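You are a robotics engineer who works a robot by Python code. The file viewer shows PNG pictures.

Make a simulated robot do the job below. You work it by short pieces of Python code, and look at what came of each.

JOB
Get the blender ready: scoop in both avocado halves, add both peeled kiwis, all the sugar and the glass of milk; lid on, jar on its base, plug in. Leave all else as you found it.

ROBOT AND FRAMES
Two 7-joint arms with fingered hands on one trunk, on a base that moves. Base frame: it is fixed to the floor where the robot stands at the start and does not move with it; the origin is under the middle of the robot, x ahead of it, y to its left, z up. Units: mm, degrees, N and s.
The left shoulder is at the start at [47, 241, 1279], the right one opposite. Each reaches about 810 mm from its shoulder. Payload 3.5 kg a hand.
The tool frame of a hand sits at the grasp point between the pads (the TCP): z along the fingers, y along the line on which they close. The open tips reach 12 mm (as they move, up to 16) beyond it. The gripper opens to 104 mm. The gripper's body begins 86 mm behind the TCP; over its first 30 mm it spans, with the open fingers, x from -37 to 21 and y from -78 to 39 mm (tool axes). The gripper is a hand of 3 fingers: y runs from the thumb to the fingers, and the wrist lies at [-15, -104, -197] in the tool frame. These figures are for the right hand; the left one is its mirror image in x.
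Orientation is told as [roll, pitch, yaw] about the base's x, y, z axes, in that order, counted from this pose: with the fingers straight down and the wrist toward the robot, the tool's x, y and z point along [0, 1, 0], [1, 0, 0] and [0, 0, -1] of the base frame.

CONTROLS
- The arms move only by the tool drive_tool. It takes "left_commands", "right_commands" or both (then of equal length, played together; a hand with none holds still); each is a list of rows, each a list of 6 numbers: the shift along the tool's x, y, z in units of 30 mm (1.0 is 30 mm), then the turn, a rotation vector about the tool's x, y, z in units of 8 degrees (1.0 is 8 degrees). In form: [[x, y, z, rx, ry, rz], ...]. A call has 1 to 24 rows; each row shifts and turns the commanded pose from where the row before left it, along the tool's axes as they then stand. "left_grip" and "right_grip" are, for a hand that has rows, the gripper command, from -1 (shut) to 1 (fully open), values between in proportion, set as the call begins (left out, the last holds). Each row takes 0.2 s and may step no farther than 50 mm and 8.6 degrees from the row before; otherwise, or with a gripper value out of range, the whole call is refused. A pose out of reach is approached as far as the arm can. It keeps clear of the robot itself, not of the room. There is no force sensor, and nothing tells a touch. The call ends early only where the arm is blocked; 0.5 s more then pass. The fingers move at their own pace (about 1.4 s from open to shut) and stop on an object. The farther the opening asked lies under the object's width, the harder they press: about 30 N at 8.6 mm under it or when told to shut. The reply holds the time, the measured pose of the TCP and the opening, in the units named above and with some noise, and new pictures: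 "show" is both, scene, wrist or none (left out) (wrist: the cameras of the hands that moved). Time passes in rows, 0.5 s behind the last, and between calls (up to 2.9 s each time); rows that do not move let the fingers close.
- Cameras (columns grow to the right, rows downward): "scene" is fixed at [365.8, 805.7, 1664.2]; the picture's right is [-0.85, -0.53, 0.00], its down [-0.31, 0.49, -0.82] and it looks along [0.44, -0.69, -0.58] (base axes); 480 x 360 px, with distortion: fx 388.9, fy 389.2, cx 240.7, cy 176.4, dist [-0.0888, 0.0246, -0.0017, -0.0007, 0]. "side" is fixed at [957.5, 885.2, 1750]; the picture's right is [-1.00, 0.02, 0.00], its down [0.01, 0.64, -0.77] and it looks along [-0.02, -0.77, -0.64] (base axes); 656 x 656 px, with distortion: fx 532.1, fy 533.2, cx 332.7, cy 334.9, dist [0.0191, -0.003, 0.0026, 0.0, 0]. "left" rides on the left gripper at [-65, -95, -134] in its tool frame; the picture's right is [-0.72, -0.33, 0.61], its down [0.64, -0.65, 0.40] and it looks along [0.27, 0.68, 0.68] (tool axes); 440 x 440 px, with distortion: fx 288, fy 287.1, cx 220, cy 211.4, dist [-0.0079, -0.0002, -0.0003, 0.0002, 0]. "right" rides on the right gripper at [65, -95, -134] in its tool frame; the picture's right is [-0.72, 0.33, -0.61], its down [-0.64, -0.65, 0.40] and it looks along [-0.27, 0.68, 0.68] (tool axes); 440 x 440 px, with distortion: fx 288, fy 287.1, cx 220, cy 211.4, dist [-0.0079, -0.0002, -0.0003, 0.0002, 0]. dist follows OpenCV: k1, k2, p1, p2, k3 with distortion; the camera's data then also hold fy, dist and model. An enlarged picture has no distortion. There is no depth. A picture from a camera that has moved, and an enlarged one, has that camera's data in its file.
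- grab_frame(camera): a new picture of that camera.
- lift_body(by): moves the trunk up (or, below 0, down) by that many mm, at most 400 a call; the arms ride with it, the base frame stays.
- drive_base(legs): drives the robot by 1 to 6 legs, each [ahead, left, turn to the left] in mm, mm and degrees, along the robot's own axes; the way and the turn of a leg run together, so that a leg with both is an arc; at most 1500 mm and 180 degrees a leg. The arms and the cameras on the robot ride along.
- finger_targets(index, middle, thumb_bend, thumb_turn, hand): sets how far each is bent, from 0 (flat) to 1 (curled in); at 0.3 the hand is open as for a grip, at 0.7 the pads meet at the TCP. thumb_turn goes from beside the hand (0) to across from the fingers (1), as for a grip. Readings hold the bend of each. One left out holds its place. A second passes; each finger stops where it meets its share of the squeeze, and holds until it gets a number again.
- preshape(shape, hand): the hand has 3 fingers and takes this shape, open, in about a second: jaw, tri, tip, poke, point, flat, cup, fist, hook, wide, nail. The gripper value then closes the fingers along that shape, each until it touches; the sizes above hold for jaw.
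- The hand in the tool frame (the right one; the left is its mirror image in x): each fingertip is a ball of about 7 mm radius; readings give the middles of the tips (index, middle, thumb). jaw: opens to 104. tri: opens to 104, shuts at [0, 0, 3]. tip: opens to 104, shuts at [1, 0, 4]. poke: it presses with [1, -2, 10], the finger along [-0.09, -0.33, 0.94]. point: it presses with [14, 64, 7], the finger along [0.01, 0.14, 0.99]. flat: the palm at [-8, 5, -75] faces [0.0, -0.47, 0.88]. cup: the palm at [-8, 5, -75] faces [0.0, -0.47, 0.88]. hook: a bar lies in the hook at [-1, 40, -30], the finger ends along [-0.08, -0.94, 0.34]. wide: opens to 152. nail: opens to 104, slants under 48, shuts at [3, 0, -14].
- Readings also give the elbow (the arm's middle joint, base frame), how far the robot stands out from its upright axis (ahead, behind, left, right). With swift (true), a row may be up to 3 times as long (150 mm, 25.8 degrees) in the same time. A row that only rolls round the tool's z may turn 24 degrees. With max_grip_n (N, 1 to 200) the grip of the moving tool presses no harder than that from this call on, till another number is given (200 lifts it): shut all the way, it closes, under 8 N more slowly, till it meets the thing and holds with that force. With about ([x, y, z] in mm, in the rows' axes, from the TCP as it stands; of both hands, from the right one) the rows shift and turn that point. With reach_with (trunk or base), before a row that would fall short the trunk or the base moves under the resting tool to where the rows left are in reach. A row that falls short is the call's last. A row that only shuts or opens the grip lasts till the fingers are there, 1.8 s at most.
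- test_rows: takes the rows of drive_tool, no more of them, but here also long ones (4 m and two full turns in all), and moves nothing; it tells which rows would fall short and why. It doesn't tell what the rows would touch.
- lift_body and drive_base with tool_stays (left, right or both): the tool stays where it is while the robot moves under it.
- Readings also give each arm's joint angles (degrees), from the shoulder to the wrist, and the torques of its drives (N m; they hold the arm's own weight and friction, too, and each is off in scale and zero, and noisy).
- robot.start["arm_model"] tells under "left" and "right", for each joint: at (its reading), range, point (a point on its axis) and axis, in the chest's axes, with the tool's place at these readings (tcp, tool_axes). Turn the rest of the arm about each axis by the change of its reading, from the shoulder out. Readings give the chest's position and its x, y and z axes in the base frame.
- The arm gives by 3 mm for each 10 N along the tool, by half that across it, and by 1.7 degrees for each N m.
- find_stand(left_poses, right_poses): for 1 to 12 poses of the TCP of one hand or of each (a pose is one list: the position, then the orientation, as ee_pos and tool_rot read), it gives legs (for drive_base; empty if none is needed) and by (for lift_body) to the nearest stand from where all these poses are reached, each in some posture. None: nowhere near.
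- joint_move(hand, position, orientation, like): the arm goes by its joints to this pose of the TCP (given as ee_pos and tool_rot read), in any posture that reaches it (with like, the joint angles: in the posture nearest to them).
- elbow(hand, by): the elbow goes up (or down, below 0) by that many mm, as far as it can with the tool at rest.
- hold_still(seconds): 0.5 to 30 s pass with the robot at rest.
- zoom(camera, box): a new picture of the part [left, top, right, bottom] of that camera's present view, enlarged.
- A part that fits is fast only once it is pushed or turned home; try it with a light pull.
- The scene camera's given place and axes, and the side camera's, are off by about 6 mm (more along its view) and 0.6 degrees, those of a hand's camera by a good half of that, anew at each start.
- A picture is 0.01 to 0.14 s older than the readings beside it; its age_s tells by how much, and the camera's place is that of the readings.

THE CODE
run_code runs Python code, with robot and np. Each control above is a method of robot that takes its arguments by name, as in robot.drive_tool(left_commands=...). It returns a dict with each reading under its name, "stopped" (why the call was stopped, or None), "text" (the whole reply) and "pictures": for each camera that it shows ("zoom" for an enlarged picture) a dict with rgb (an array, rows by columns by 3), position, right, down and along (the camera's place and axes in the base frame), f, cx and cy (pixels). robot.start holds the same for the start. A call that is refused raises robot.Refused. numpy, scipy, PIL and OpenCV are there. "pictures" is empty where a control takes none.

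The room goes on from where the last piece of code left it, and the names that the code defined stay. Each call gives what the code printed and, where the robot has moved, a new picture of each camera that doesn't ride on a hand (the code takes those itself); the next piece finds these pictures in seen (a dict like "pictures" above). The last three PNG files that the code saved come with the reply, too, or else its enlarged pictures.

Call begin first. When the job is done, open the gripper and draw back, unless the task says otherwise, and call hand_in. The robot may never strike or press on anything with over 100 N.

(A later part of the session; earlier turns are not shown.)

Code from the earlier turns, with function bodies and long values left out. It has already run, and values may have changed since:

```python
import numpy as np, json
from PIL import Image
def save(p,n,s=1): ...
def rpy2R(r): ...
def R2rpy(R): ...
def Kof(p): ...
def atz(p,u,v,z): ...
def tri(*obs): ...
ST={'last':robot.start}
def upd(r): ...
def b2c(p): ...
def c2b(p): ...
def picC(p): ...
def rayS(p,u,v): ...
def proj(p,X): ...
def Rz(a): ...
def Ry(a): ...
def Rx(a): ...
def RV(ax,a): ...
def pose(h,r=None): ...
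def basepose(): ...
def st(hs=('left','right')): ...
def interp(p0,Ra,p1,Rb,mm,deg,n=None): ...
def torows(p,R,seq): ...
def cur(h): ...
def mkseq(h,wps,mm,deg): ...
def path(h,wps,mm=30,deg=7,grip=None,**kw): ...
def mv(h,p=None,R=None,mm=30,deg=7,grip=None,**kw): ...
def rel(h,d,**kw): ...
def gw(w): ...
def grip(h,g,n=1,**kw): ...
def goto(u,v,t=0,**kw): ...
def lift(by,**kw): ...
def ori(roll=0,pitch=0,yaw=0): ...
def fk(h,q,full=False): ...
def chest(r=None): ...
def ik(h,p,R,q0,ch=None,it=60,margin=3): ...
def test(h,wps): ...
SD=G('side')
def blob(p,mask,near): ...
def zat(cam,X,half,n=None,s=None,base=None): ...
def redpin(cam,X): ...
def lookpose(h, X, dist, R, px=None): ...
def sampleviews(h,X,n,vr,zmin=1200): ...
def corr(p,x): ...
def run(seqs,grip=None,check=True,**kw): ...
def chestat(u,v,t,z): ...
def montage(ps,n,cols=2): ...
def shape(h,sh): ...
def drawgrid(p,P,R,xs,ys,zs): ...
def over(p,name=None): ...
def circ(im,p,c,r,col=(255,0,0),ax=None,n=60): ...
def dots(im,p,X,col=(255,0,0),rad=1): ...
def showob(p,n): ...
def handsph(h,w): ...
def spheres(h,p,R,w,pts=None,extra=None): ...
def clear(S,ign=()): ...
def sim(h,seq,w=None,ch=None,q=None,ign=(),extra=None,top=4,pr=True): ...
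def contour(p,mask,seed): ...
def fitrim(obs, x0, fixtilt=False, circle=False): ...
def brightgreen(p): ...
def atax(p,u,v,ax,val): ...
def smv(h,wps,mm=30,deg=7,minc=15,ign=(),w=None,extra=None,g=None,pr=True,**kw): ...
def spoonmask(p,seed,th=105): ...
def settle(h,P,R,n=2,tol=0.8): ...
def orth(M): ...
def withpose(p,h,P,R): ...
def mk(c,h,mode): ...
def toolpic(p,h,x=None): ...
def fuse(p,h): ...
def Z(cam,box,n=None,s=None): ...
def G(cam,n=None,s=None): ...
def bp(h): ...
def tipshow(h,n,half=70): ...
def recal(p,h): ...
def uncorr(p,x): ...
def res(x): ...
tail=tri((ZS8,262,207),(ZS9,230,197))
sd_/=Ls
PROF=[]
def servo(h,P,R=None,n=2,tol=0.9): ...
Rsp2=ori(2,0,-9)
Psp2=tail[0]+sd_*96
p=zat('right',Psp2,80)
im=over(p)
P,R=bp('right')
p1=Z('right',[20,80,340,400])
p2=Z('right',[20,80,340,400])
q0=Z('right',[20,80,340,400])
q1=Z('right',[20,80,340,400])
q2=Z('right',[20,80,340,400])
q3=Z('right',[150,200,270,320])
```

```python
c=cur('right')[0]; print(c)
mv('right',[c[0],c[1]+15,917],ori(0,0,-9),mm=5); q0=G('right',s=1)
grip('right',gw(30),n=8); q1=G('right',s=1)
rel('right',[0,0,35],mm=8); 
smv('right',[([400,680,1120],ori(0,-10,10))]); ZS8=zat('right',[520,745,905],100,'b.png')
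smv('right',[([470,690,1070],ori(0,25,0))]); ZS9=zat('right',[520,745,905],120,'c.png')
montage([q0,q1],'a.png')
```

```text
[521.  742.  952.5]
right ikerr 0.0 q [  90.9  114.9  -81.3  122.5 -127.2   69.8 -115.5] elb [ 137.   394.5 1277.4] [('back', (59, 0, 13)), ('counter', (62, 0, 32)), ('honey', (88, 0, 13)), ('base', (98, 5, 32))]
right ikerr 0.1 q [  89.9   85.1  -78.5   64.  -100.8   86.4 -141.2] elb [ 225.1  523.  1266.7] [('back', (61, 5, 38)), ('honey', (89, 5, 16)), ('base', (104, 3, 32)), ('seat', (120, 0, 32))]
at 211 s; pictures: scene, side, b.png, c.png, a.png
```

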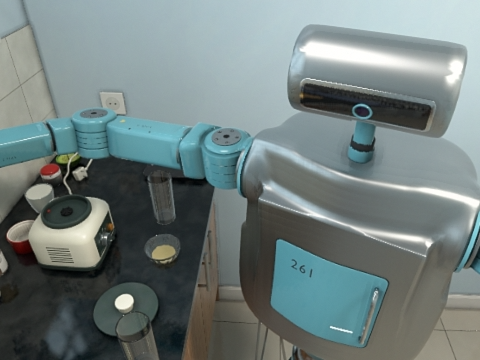

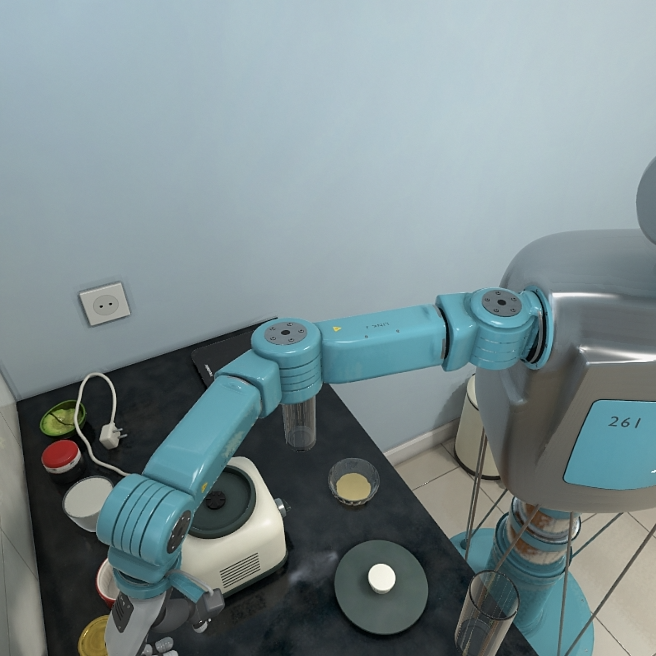

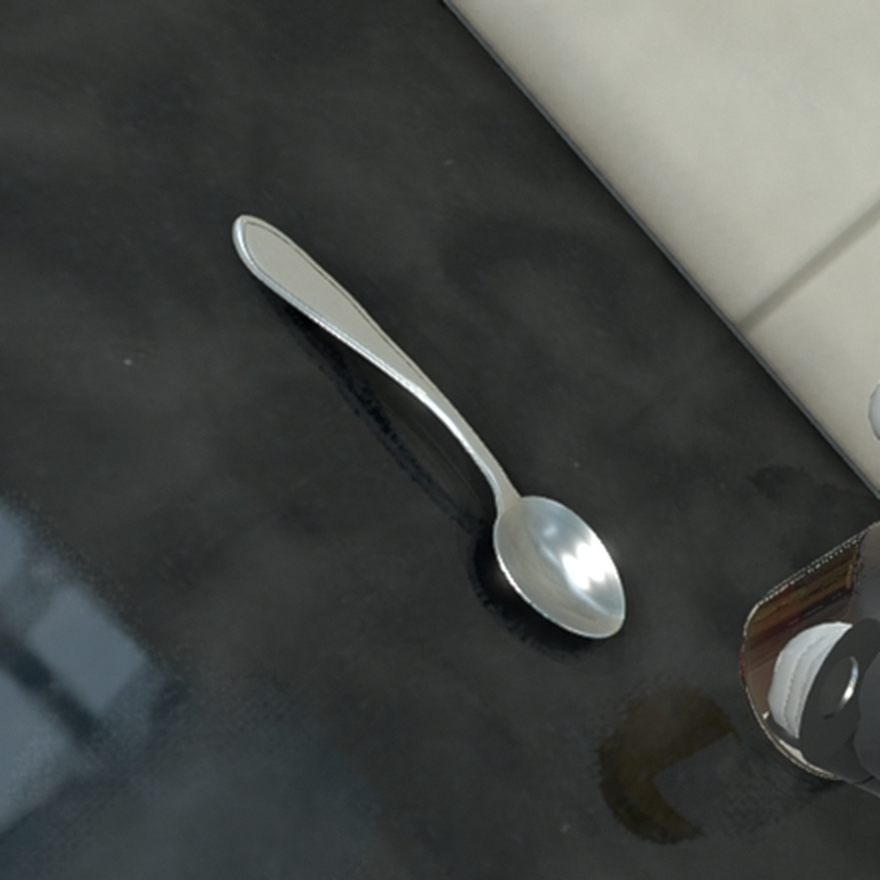

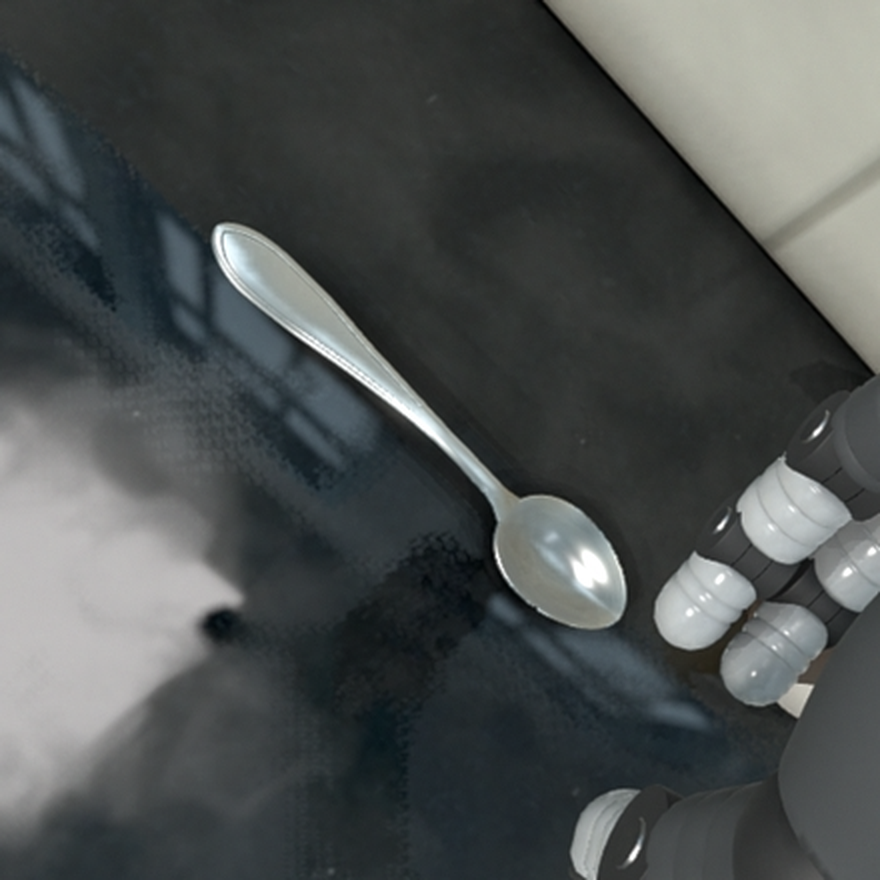

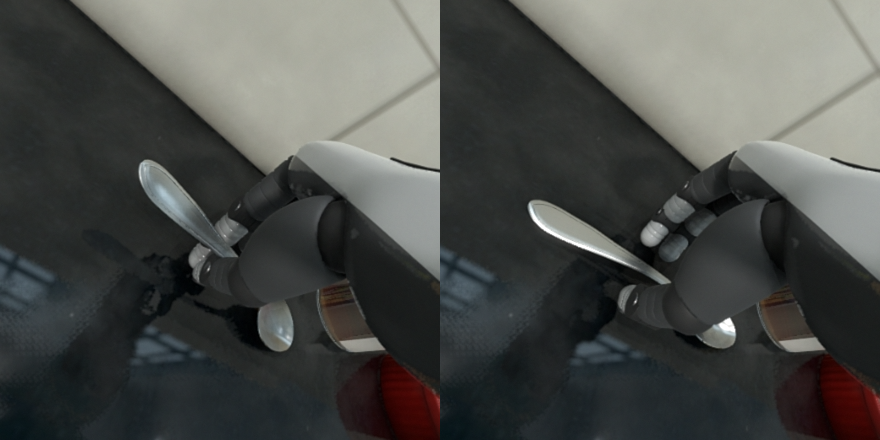

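```python
tail=tri((ZS8,241,216),(ZS9,219,225)); neck=tri((ZS8,508,499),(ZS9,505,507)); tip=tri((ZS8,614,633),(ZS9,613,624))
print(tail,neck,tip); print(atz(ZS9,219,225,901.5),atz(ZS9,613,624,912),atz(ZS8,241,216,901.5),atz(ZS8,614,633,912))
T0=(atz(ZS9,219,225,901.5)+atz(ZS8,241,216,901.5))/2; T1=(atz(ZS9,613,624,912)+atz(ZS8,614,633,912))/2
sd_=T1-T0; sd_[2]=0; print(np.linalg.norm(sd_)); sd_/=np.linalg.norm(sd_); yaw=np.degrees(np.arctan2(sd_[1],sd_[0]))+90; print(yaw)
Rb=ori(0,0,yaw); Pb=T1-sd_*31; Pb[2]=914.5
smv('right',[(Pb+[-10,0,70],Rb),(Pb+[0,0,25],Rb)],minc=10,g=gw(48),w=48,max_grip_n=12)
smv('right',[(Pb+[0,0,1],Rb)],mm=8,minc=-5); servo('right',Pb); print(ST['last']['right_fingertips'])
p1=Z('right',[20,80,340,400])
grip('right',gw(26),n=8); print(ST['last']['right_gripper_width'],ST['last']['right_fingertips']); SPG=bp('right')
p2=Z('right',[20,80,340,400])
montage([p1,p2],'a.png')
```

```text
(array([526.8, 833.2, 903.4]), [0.6, 0.6]) (array([514.3, 718.3, 914.4]), [0.3, 0.3]) (array([507.9, 667.8, 913.4]), [0.0, 0.0])
[527.4 833.1 901.5] [508.2 667.5 912. ] [528.2 834.4 901.5] [508.9 667.6 912. ]
167.3425961700586
-6.617935899683673
right ikerr 0.1 q [  72.2   85.9  -91.2   77.  -126.    51.9 -101.5] elb [ 221.8  515.8 1245.8] [('counter', (28, 5, 9)), ('honey', (36, 5, 12)), ('back', (47, 5, 13)), ('base', (78, 5, 36))]
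  dev right [1.7 2.1 2.4] 0.3
right ikerr 0.2 q [  67.9   83.8  -90.7   74.5 -127.    48.7  -99.1] elb [ 224.1  523.8 1237.6] [('counter', (4, 2, 9)), ('honey', (36, 0, 11)), ('back', (47, 0, 13)), ('base', (65, 2, 36))]
at [511.1 698.2 914.8] err [-1.  -0.1  0.3]
[[5.7, 30.8, 3.7], [-11.5, 31.4, 4.7], [-0.5, -32.2, 3.1]]
23.0 [[5.8, 19.8, 4.7], [-10.8, 19.9, 3.8], [0.5, -20.2, 2.8]]
at 217 s; pictures: scene, side, a.png
```

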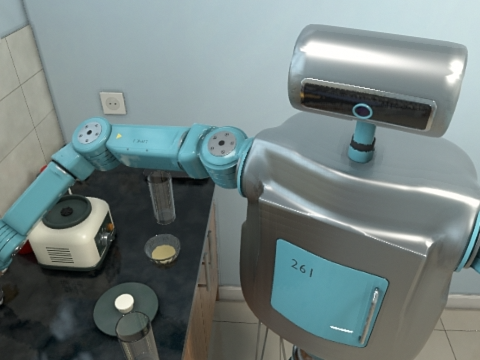

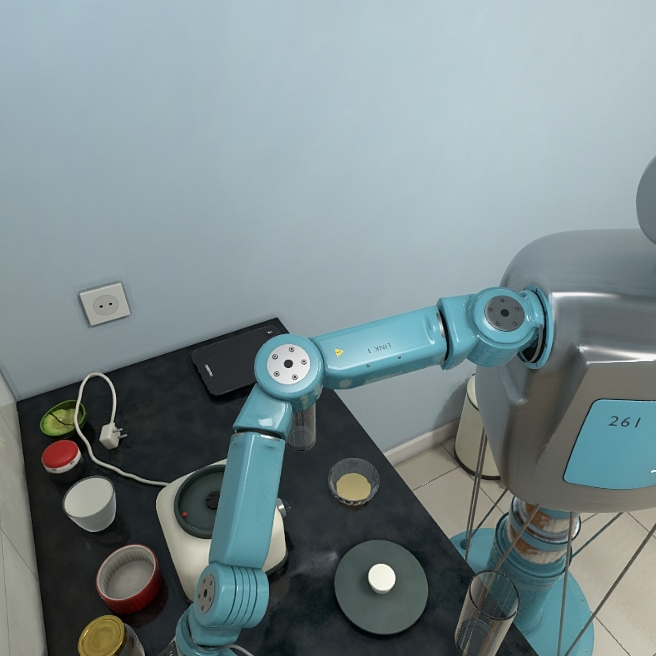

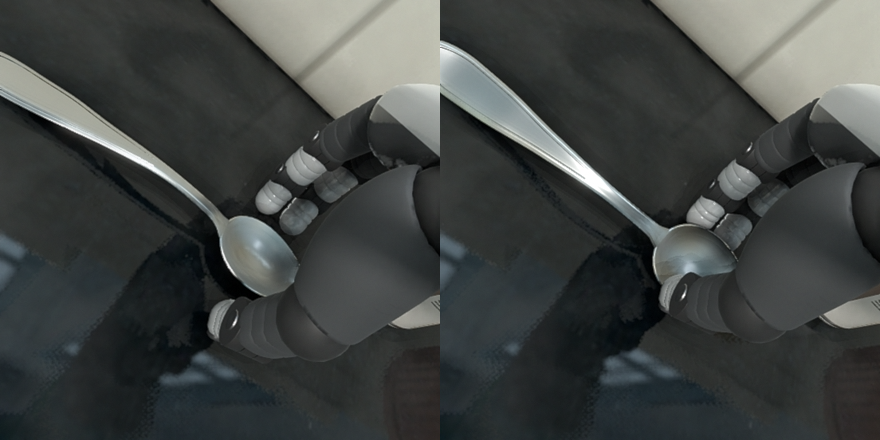

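```python
p=Z('right',[140,190,280,330],'a.png'); p=G('right','b.png')
```

```text
at 217 s; pictures: a.png, b.png
```

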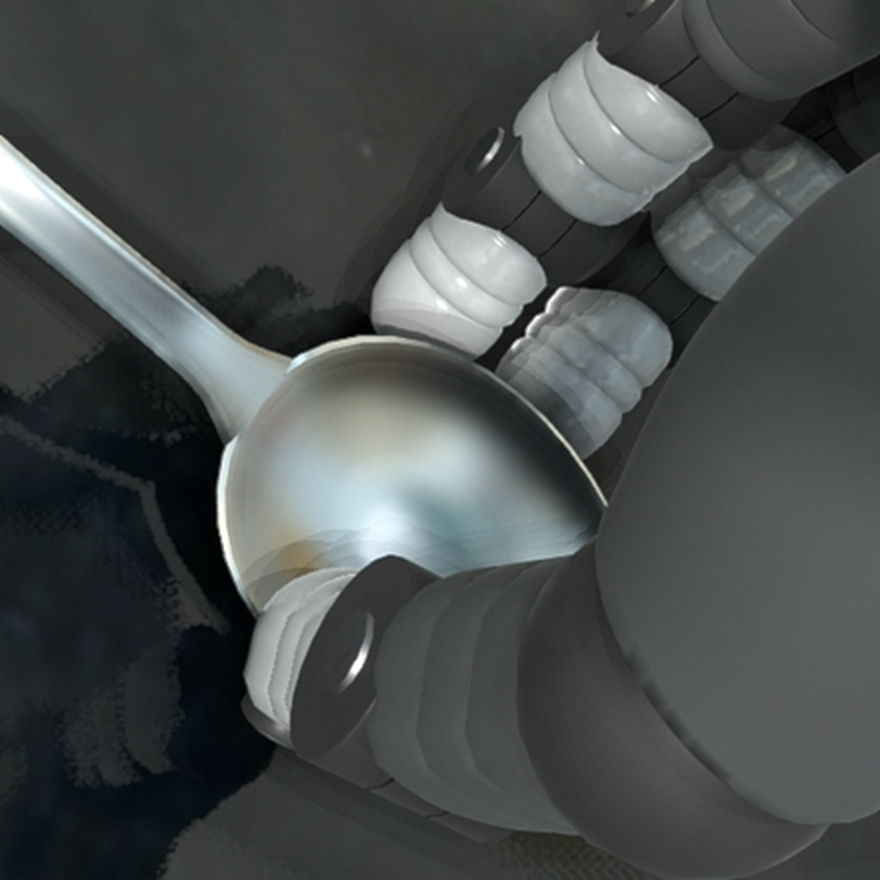

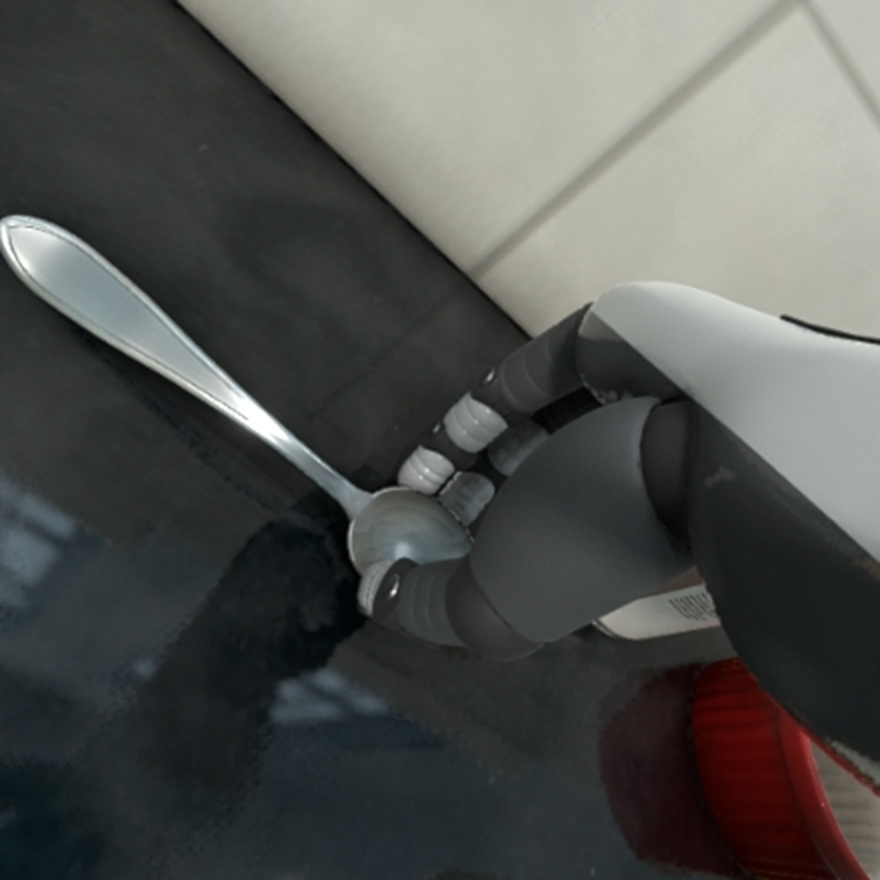

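```python
rel('right',[0,0,2],grip=gw(16)); grip('right',gw(16),n=2); q0=Z('right',[140,190,280,330]); print(ST['last']['right_gripper_width'],ST['last']['right_fingertips'])
rel('right',[0,0,2],grip=gw(8)); grip('right',gw(8),n=2); q1=Z('right',[140,190,280,330]); print(ST['last']['right_gripper_width'],ST['last']['right_fingertips'])
grip('right',-1,n=4); q2=Z('right',[140,190,280,330]); print(ST['last']['right_gripper_width'],ST['last']['right_fingertips'])
q3=G('right',s=1)
montage([q0,q1,q2,q3],'a.png')
```

```text
16.9 [[6.0, 14.4, 4.3], [-11.2, 14.8, 4.7], [-0.4, -15.7, 3.1]]
8.8 [[6.3, 10.9, 4.3], [-11.3, 10.2, 3.7], [0.4, -11.1, 3.0]]
0.0 [[6.8, 3.3, 4.0], [-9.2, 0.5, 3.6], [0.0, -3.9, 1.9]]
at 221 s; pictures: scene, side, a.png
```

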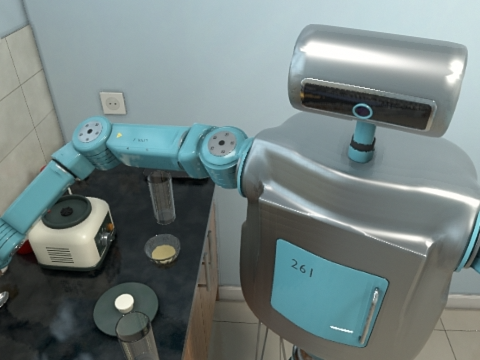

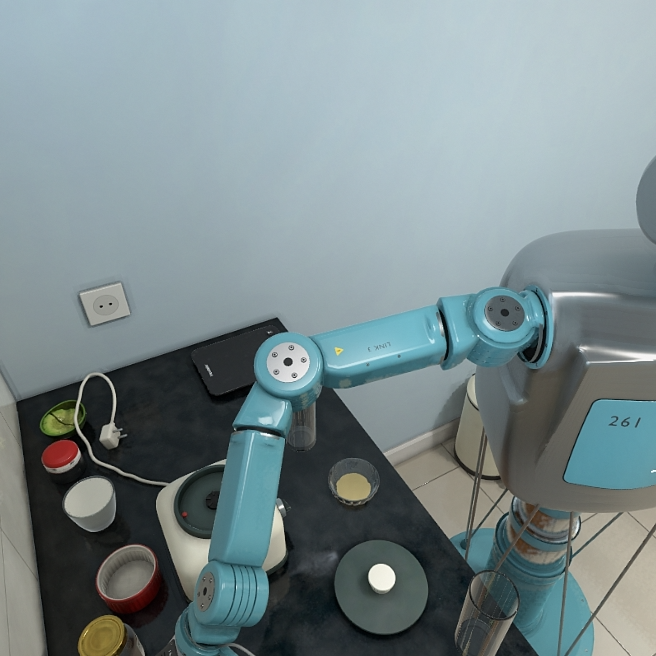

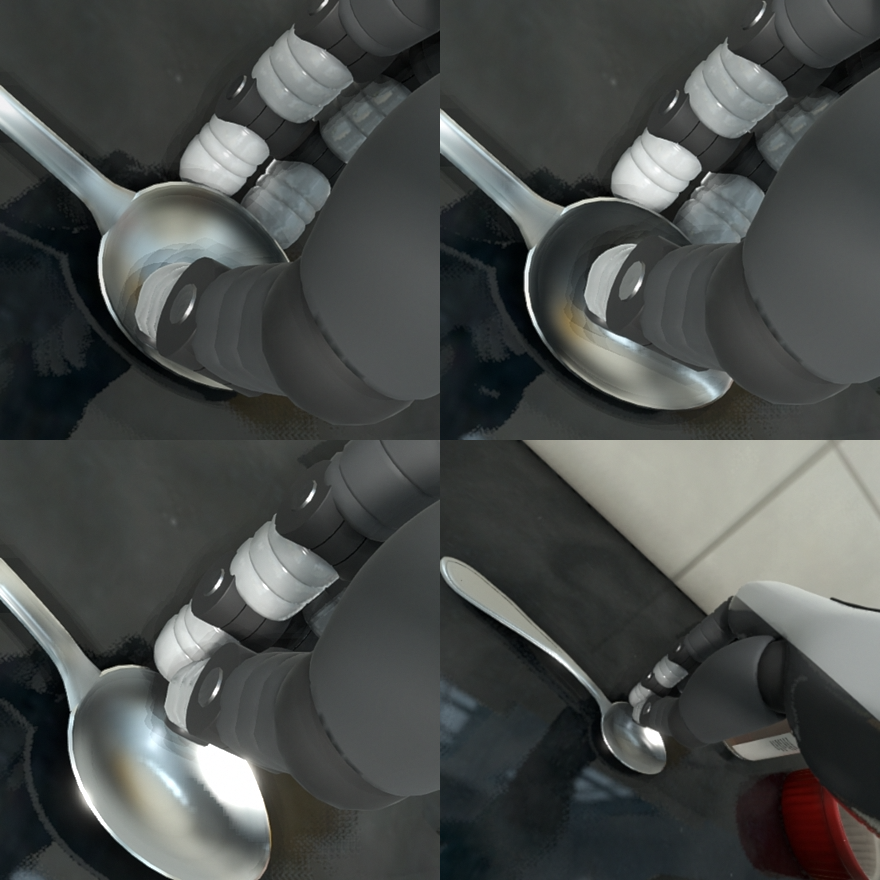

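```python
grip('right',gw(14),n=3); rel('right',[0,0,40],mm=10)
smv('right',[([430,700,1100],ori(0,0,0)),([330,640,1180],ori(50,0,-10))])
shape('right','nail'); ps=[]
for w in(16,5):
    grip('right',gw(w),n=6); print(ST['last']['right_gripper_width'],ST['last']['right_fingertips']); P,R=bp('right')
    ps.append(drawgrid(zat('side',P+R@[0,0,-20],45),P,R,[0],range(-40,41,10),range(-50,21,10)))
shape('right','jaw')
for w in(16,5):
    grip('right',gw(w),n=6); print(ST['last']['right_gripper_width'],ST['last']['right_fingertips']); P,R=bp('right')
    ps.append(drawgrid(zat('side',P+R@[0,0,-20],45),P,R,[0],range(-40,41,10),range(-50,21,10)))
montage(ps,'a.png'); print(R.T@(ps and (SD['position']-P)))
```

```text
right ikerr 2.2 q [ 149.2  144.   -90.   131.7 -110.2   83.7 -114.2] elb [  47.7  409.4 1081.1] [('glassB', (16, 13, 49)), ('honey', (46, 0, 13)), ('counter', (70, 0, 9)), ('back', (70, 0, 13))]
  dev right [-0.2  2.9  1.8] 0.5
  dev right [0.  2.7 1.5] 0.4
15.8 [[3.0, 15.0, -13.8], [-9.3, -3.9, -47.2], [2.0, -16.6, -15.2]]
  dev right [0.  2.7 1.5] 0.4
6.1 [[3.8, 10.5, -14.1], [-9.3, -3.9, -47.2], [3.2, -10.3, -14.8]]
  dev right [0.  2.7 1.5] 0.4
16.1 [[6.5, 14.0, 3.7], [-10.6, 14.5, 4.1], [0.7, -16.0, 2.6]]
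  dev right [0.  2.7 1.5] 0.4
5.1 [[5.6, 9.4, 4.0], [-10.4, 10.4, 4.4], [0.6, -9.2, 3.0]]
[681.7  69.9 -72.5]
at 238 s; pictures: scene, side, a.png
```

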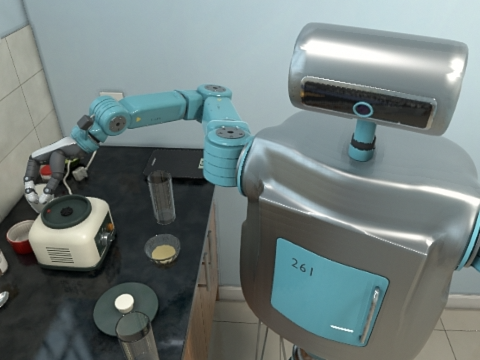

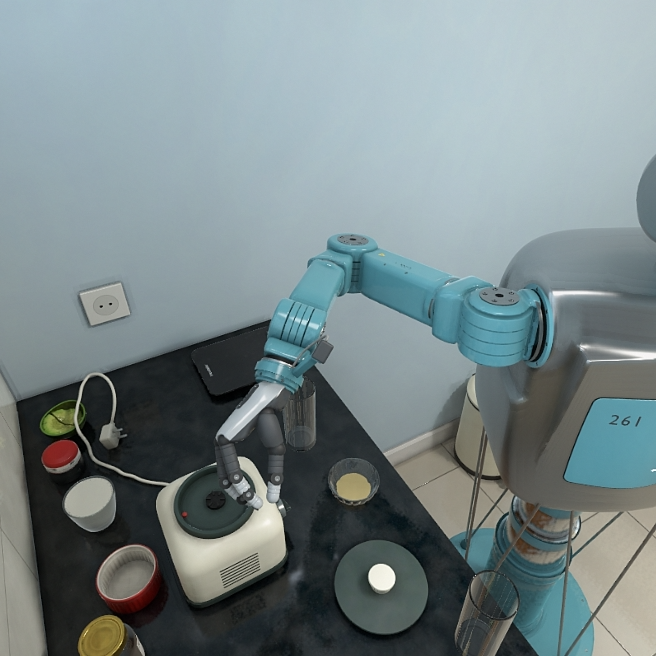

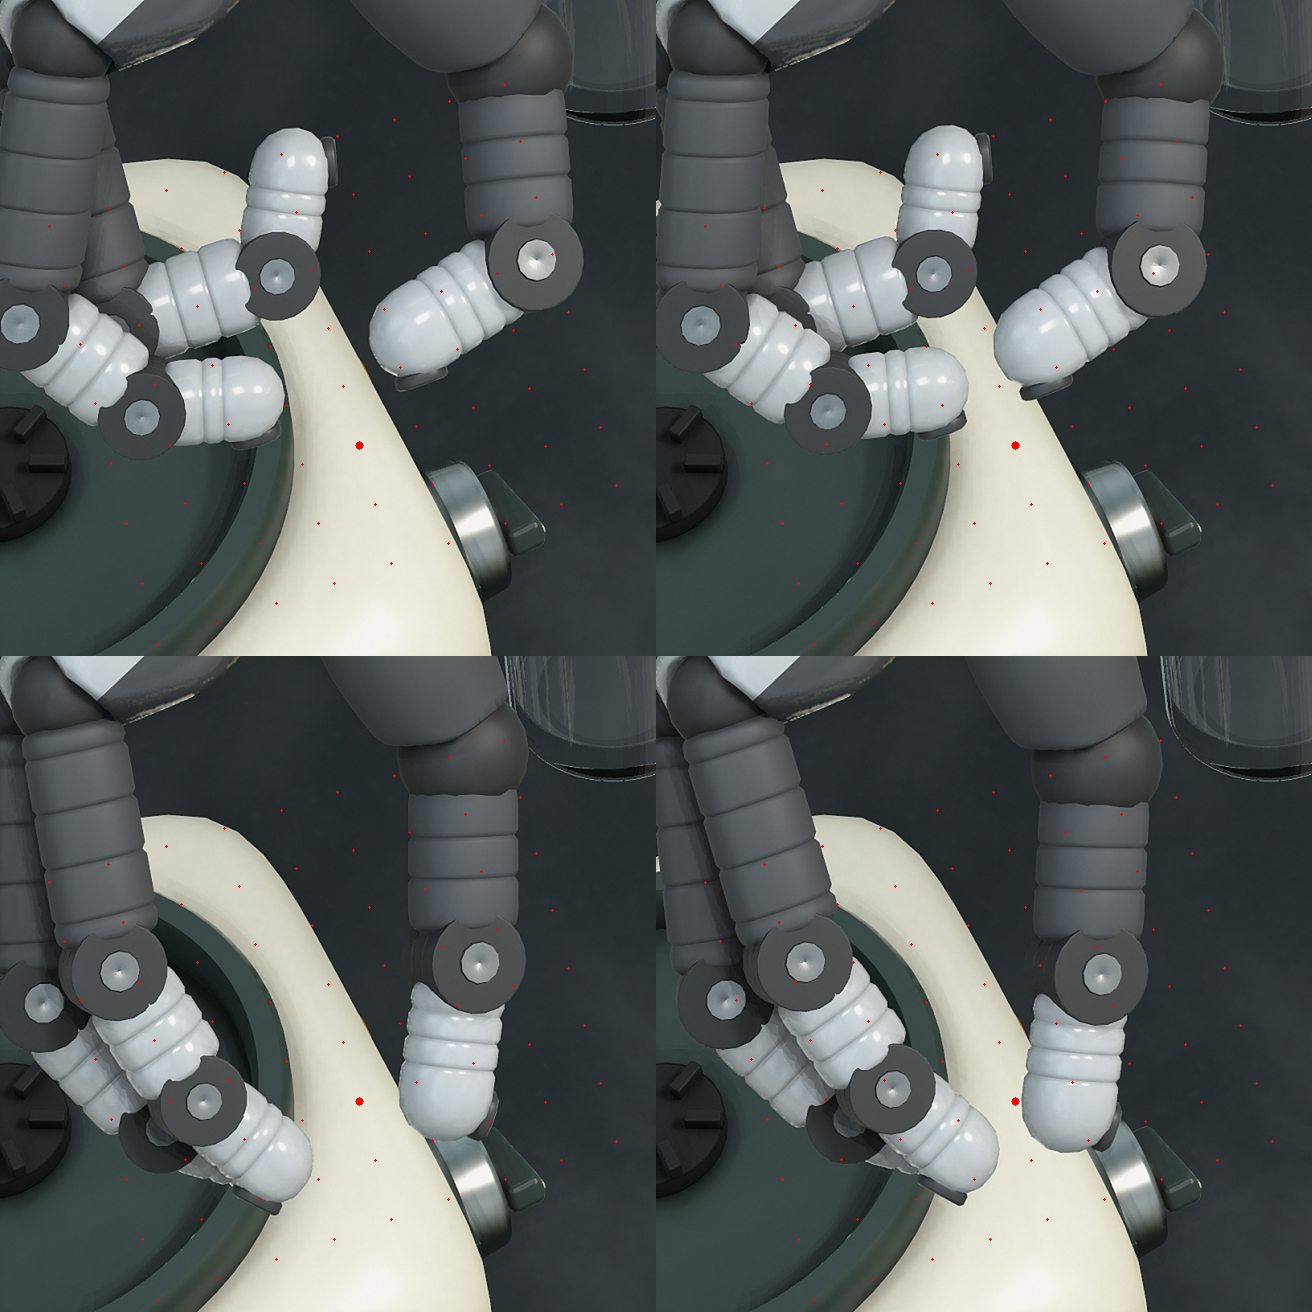

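```python
st(['right'])
smv('right',[([400,680,1140],ori(0,-10,10))],g=gw(70)); ZS8=zat('right',[505,745,905],100,'a.png')
smv('right',[([460,690,1070],ori(0,25,0))]); ZS9=zat('right',[505,745,905],120,'b.png'); st(['right'])
```

```text
t 238.3 base [-293.3  703.3   60.3] chest [-279.8  725.5 1268.8] trunk [-361.0, 393.0]
right [ 330.   642.7 1181.5] rpy [ 49.9  -0.3 -10.3] w 5.1 jaw q [ 102.8  146.3  -84.4  132.6 -102.3   44.  -101. ] elb [ -10.8  323.9 1238.6]
right ikerr 0.0 q [  80.7  115.6  -71.1  121.8 -123.2   68.5 -114.9] elb [ 135.2  395.2 1301.7] [('seat', (132, 3, 19)), ('base', (133, 7, 32)), ('glassB', (160, 0, 46)), ('back', (172, 7, 13))]
  dev right [2.1 2.1 0.8] 0.3
right ikerr 0.1 q [  77.9   86.7  -66.    68.4 -101.4   87.3 -138.8] elb [ 222.1  513.1 1264.2] [('back', (71, 5, 38)), ('honey', (81, 5, 16)), ('base', (104, 5, 32)), ('seat', (123, 2, 32))]
t 242.0 base [-293.3  703.3   60.3] chest [-278.9  725.  1267.3] trunk [-361.0, 393.0]
right [ 460.7  690.6 1071. ] rpy [-0.2 25.1 -0.4] w 71.1 jaw q [  76.8   86.2  -64.4   67.8 -102.    87.9 -138.9] elb [ 224.7  516.5 1263.4]
at 242 s; pictures: scene, side, a.png, b.png
```

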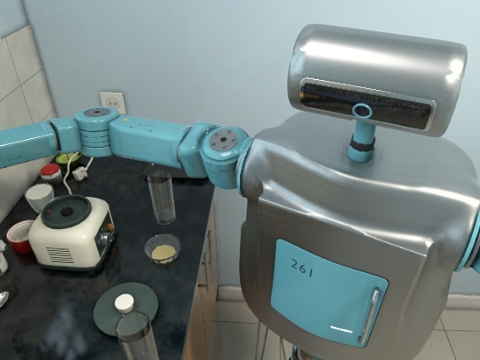

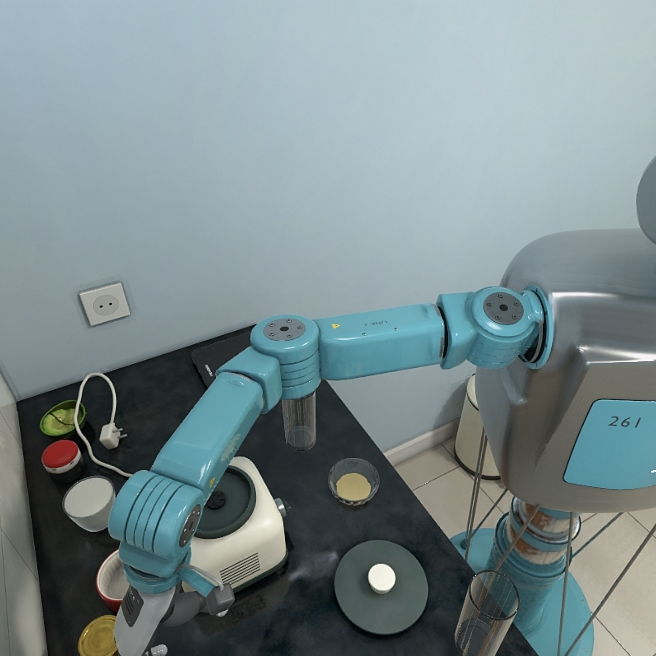

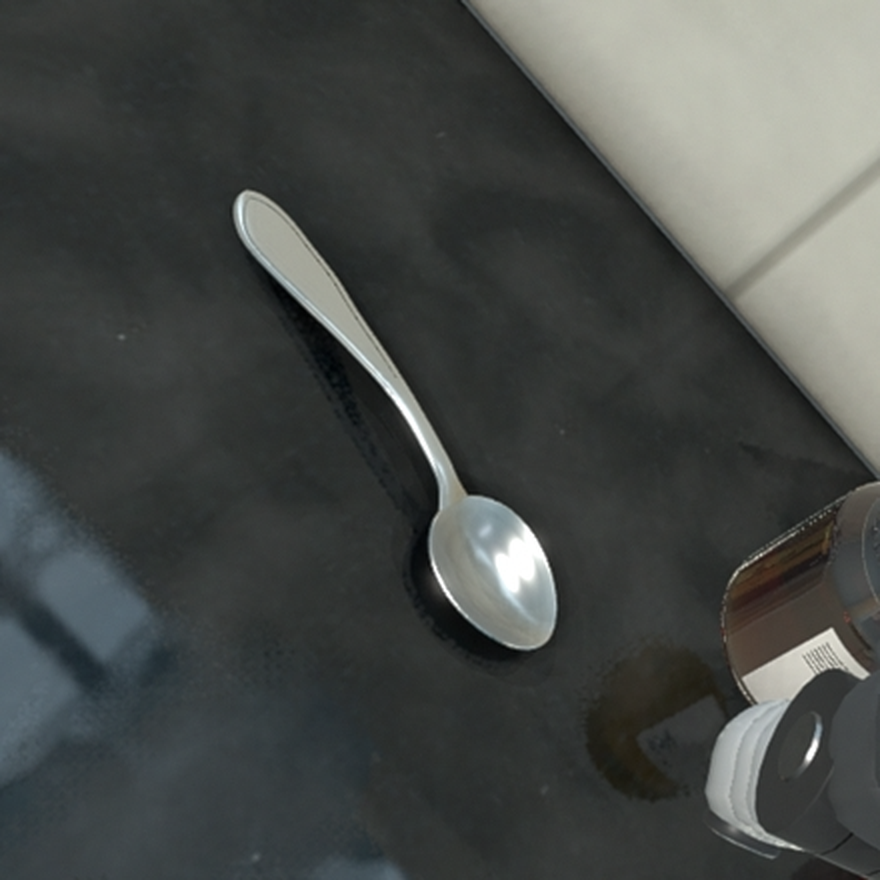

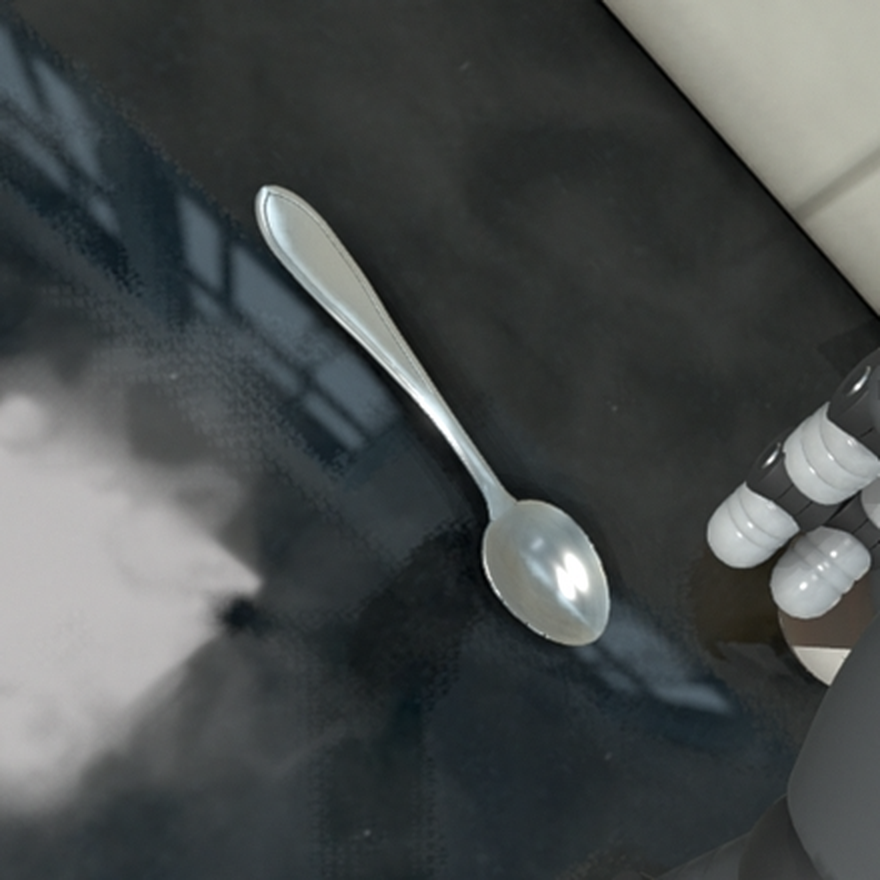

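```python
print(tri((ZS8,245,191),(ZS9,264,187)),tri((ZS8,453,497),(ZS9,501,506)),tri((ZS8,122,337),(ZS9,174,377)),tri((ZS8,544,791),(ZS9,584,804)) if 0 else '')
T0=(atz(ZS9,264,187,902)+atz(ZS8,245,191,902))/2; T1=(atz(ZS9,501,506,913)+atz(ZS8,453,497,913))/2
sd_=T1-T0; sd_[2]=0; print(T0,T1,np.linalg.norm(sd_)); sd_/=np.linalg.norm(sd_); yaw=np.degrees(np.arctan2(sd_[1],sd_[0]))+90; print(yaw)
Rb=ori(2,0,yaw); Pb=T1-sd_*22; Pb[2]=922
smv('right',[(Pb+[-10,0,70],Rb),(Pb+[0,0,25],Rb)],minc=10,g=gw(20),w=20,max_grip_n=6)
smv('right',[(Pb,Rb)],mm=8,minc=-5); servo('right',Pb); print(ST['last']['right_fingertips'])
ps=[Z('right',[140,190,280,330])]
for w in(12,7,3):
    grip('right',gw(w),n=4); print(ST['last']['right_gripper_width'],ST['last']['right_fingertips']); ps.append(Z('right',[140,190,280,330]))
montage(ps,'a.png')
```

```text
(array([529.3, 831.7, 904.5]), [1.0, 1.0]) (array([498.9, 720.1, 914. ]), [0.5, 0.5]) (array([470.4, 812.1, 903.1]), [0.8, 0.8]) 
[530.6 832.3 902. ] [499.3 720.  913. ] 116.58106677921278
-15.563088240836905
right ikerr 0.0 q [  63.3   79.5  -75.8   76.5 -130.5   63.8  -91.9] elb [ 229.4  542.1 1228.7] [('counter', (35, 6, 19)), ('back', (64, 6, 13)), ('honey', (74, 6, 12)), ('base', (106, 0, 32))]
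right ikerr 0.1 q [  59.8   77.5  -75.4   74.  -131.7   60.9  -90.2] elb [ 229.7  548.7 1218.7] [('counter', (10, 3, 19)), ('back', (64, 0, 13)), ('honey', (73, 3, 10)), ('base', (106, 3, 36))]
at [505.8 741.1 922.3] err [ 0.6 -0.2  0.3]
[[6.4, 16.5, 4.2], [-11.4, 17.0, 4.4], [-0.3, -17.8, 2.8]]
  dev right [1.1 2.1 1.9] 0.1
12.0 [[6.3, 13.6, 4.4], [-11.8, 13.8, 4.0], [0.6, -14.2, 3.6]]
  dev right [1.1 2.1 1.9] 0.1
8.8 [[5.1, 10.2, 4.1], [-10.7, 11.1, 4.4], [-0.1, -11.5, 3.3]]
  dev right [1.1 1.3 2.8] 0.1
5.4 [[5.8, 7.6, 3.4], [-10.8, 6.8, 3.3], [0.0, -5.0, 0.5]]
at 252 s; pictures: scene, side, a.png
```

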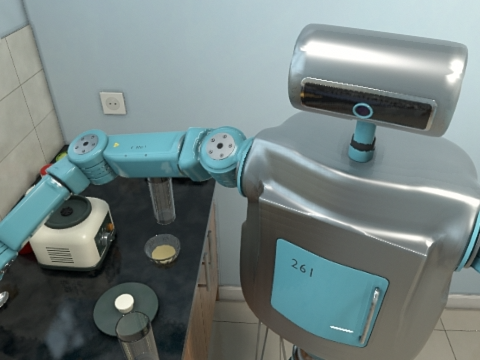

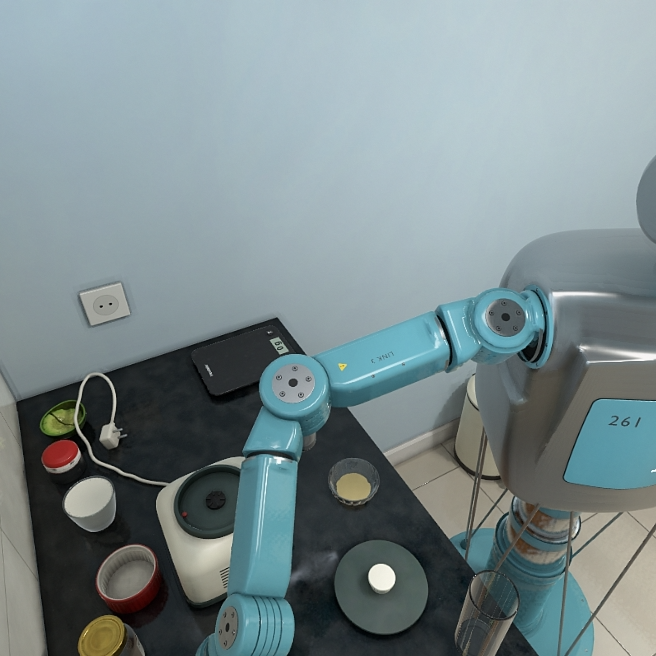

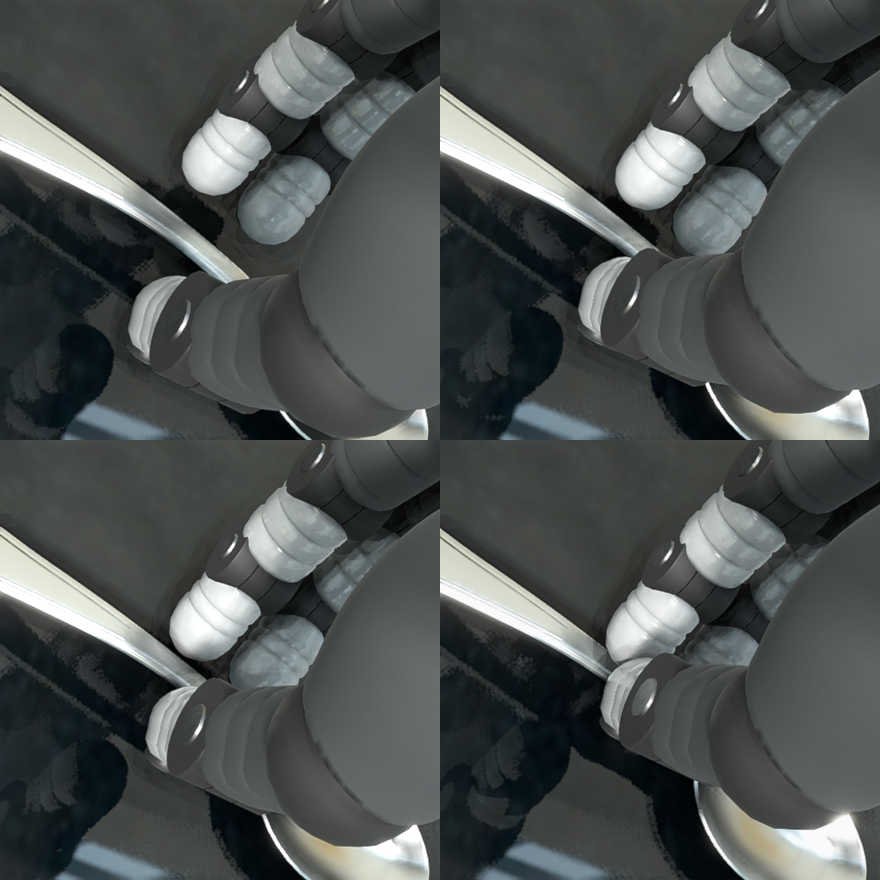

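```python
grip('right',gw(14),n=4); print(bp('right')[0]); rel('right',[0,0,-2.3]); print(bp('right')[0],ST['last']['right_fingertips'])
ps=[Z('right',[140,190,280,330])]
for w in(8,3):
    grip('right',gw(w),n=4); print(ST['last']['right_gripper_width'],ST['last']['right_fingertips'],bp('right')[0]); ps.append(Z('right',[140,190,280,330]))
rel('right',[0,0,6],mm=3); print(ST['last']['right_gripper_width'],ST['last']['right_fingertips']); ps.append(Z('right',[140,190,280,330]))
montage(ps,'a.png')
```

```text
dev right [1.  1.5 2.4] 0.1
[505.2 741.  922.9]
[505.  741.2 920.7] [[5.8, 14.0, 4.0], [-11.0, 13.4, 4.3], [0.1, -15.2, 3.0]]
  dev right [0.1 1.9 2.4] 0.1
6.7 [[6.1, 11.0, 4.7], [-10.7, 11.1, 4.0], [-0.3, -10.4, 3.0]] [505.1 741.3 920.8]
  dev right [1.6 1.7 3.1] 0.1
6.0 [[6.0, 8.0, 3.0], [-10.8, 7.8, 3.4], [0.4, -6.9, 1.9]] [505.3 740.6 921.6]
  dev right [0.9 2.2 2.4] 0.1
3.8 [[6.1, 7.4, 3.0], [-10.8, 7.8, 3.4], [0.2, -4.6, 1.8]]
at 257 s; pictures: scene, side, a.png
```

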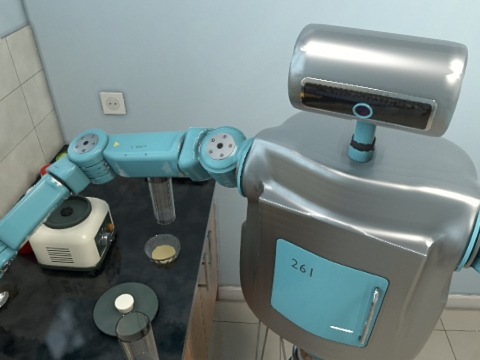

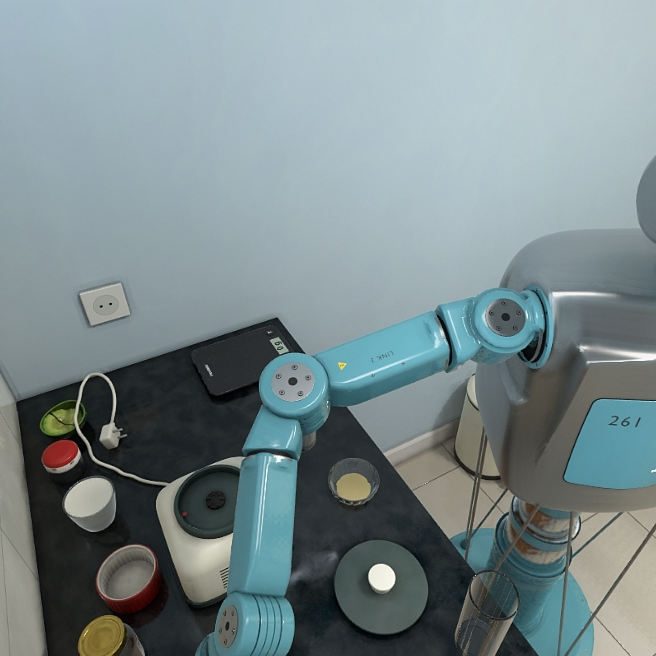

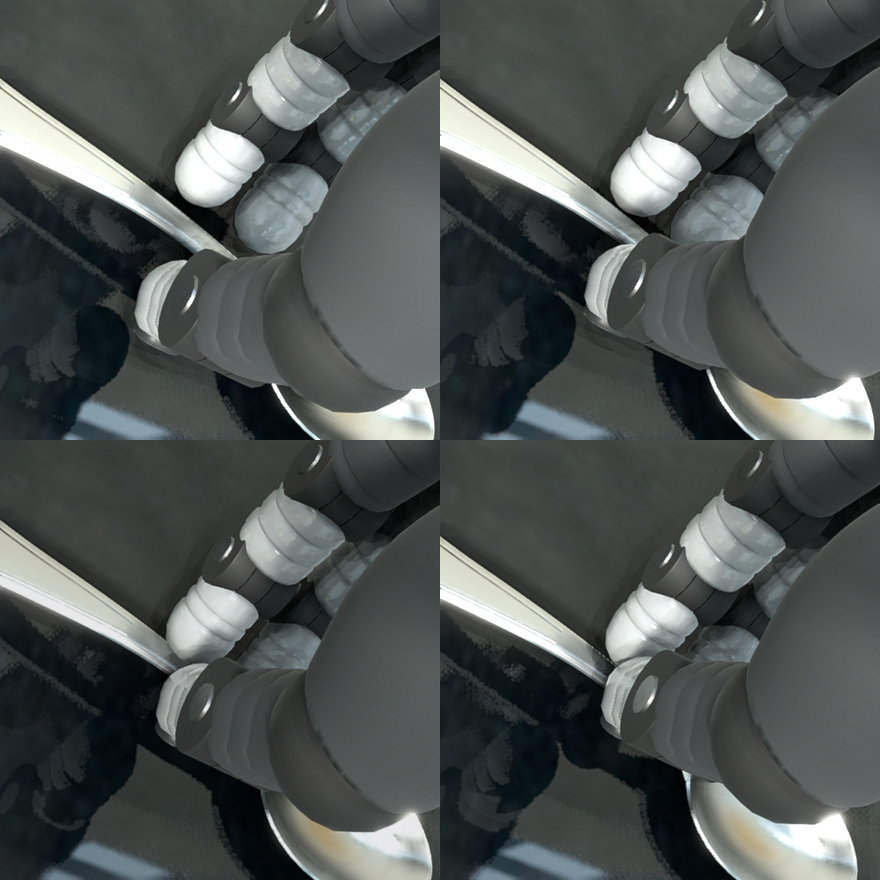

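```python
ps=[Z('right',[0,60,340,400])]
rel('right',[0,0,10],mm=4); print(ST['last']['right_gripper_width'],ST['last']['right_fingertips']); ps.append(Z('right',[0,60,340,400]))
upd(robot.hold_still(seconds=3)); print(ST['last']['right_gripper_width'],ST['last']['right_fingertips']); ps.append(Z('right',[0,60,340,400]))
ps.append(Z('right',[170,220,250,300]))
montage(ps,'a.png')
```

```text
3.9 [[5.8, 9.0, 3.4], [-11.4, 9.3, 3.8], [-0.2, -9.3, 2.8]]
3.9 [[5.8, 9.0, 3.4], [-11.4, 9.3, 3.8], [-0.2, -9.3, 2.8]]
at 261 s; pictures: scene, side, a.png
```

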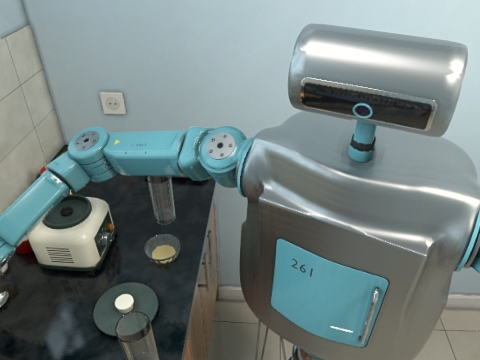

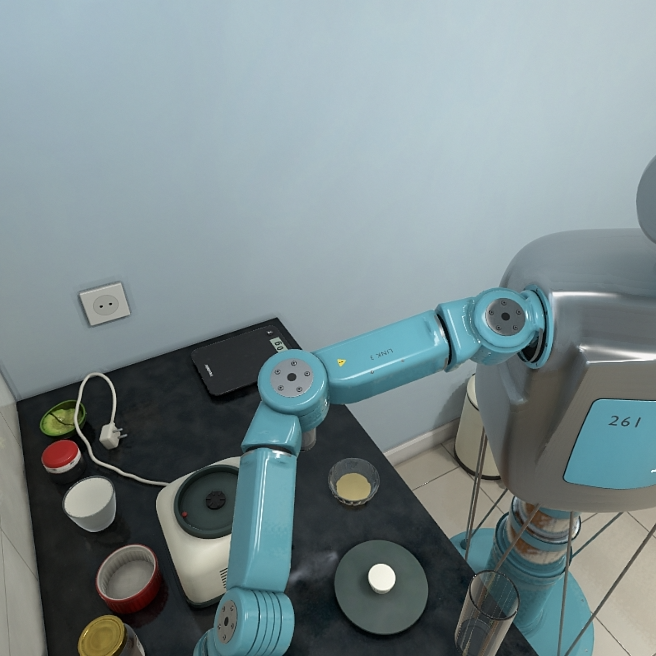

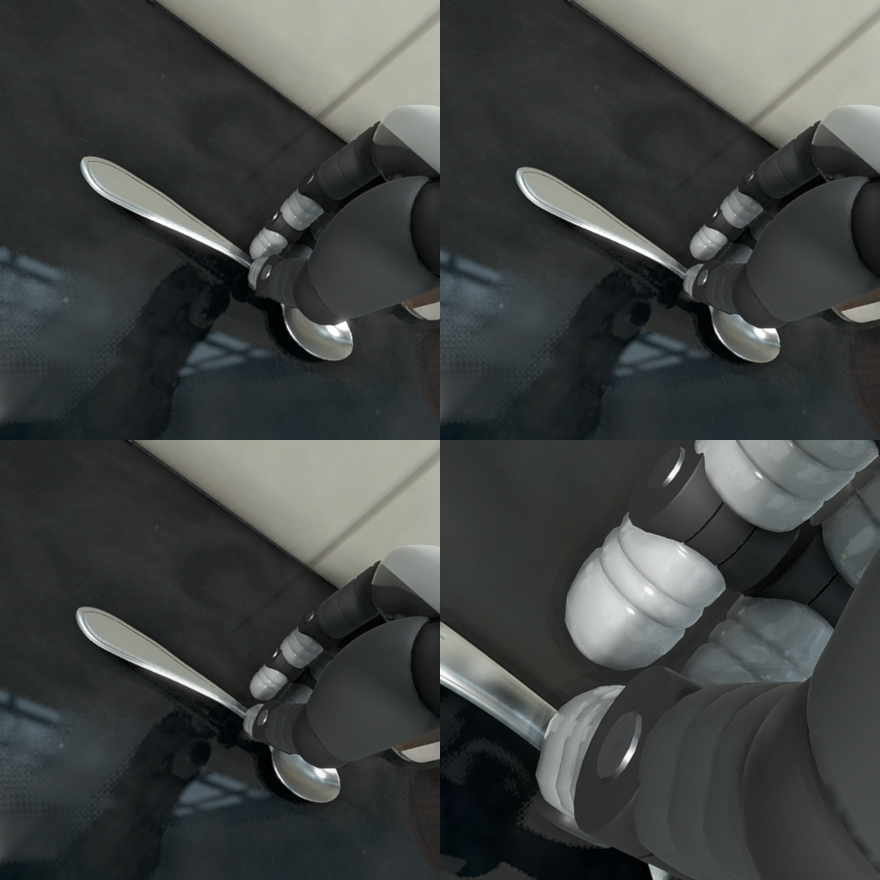

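```python
grip('right',gw(14),n=4); c=cur('right')[0]; rel('right',[0,0,-19.3],mm=6); print(bp('right')[0],ST['last']['right_fingertips'])
ps=[Z('right',[140,190,280,330])]
for w in(8,3):
    grip('right',gw(w),n=4); print(ST['last']['right_gripper_width'],ST['last']['right_fingertips'],bp('right')[0]); ps.append(Z('right',[140,190,280,330]))
rel('right',[0,0,12],mm=3); print(ST['last']['right_gripper_width'],ST['last']['right_fingertips']); ps.append(Z('right',[140,190,280,330]))
montage(ps,'a.png')
```

```text
[504.9 741.2 916.5] [[6.7, 13.4, 4.4], [-10.1, 14.0, 3.4], [-0.7, -14.7, 3.3]]
9.1 [[5.8, 9.4, 3.0], [-11.2, 10.2, 2.8], [-0.3, -7.9, 1.8]] [505.1 740.9 917. ]
8.2 [[5.8, 9.4, 3.0], [-11.2, 10.2, 2.8], [-0.3, -7.9, 1.8]] [505.3 740.9 916.9]
8.1 [[6.5, 7.6, 3.1], [-10.4, 9.3, 2.7], [-0.3, -7.9, 1.8]]
at 267 s; pictures: scene, side, a.png
```

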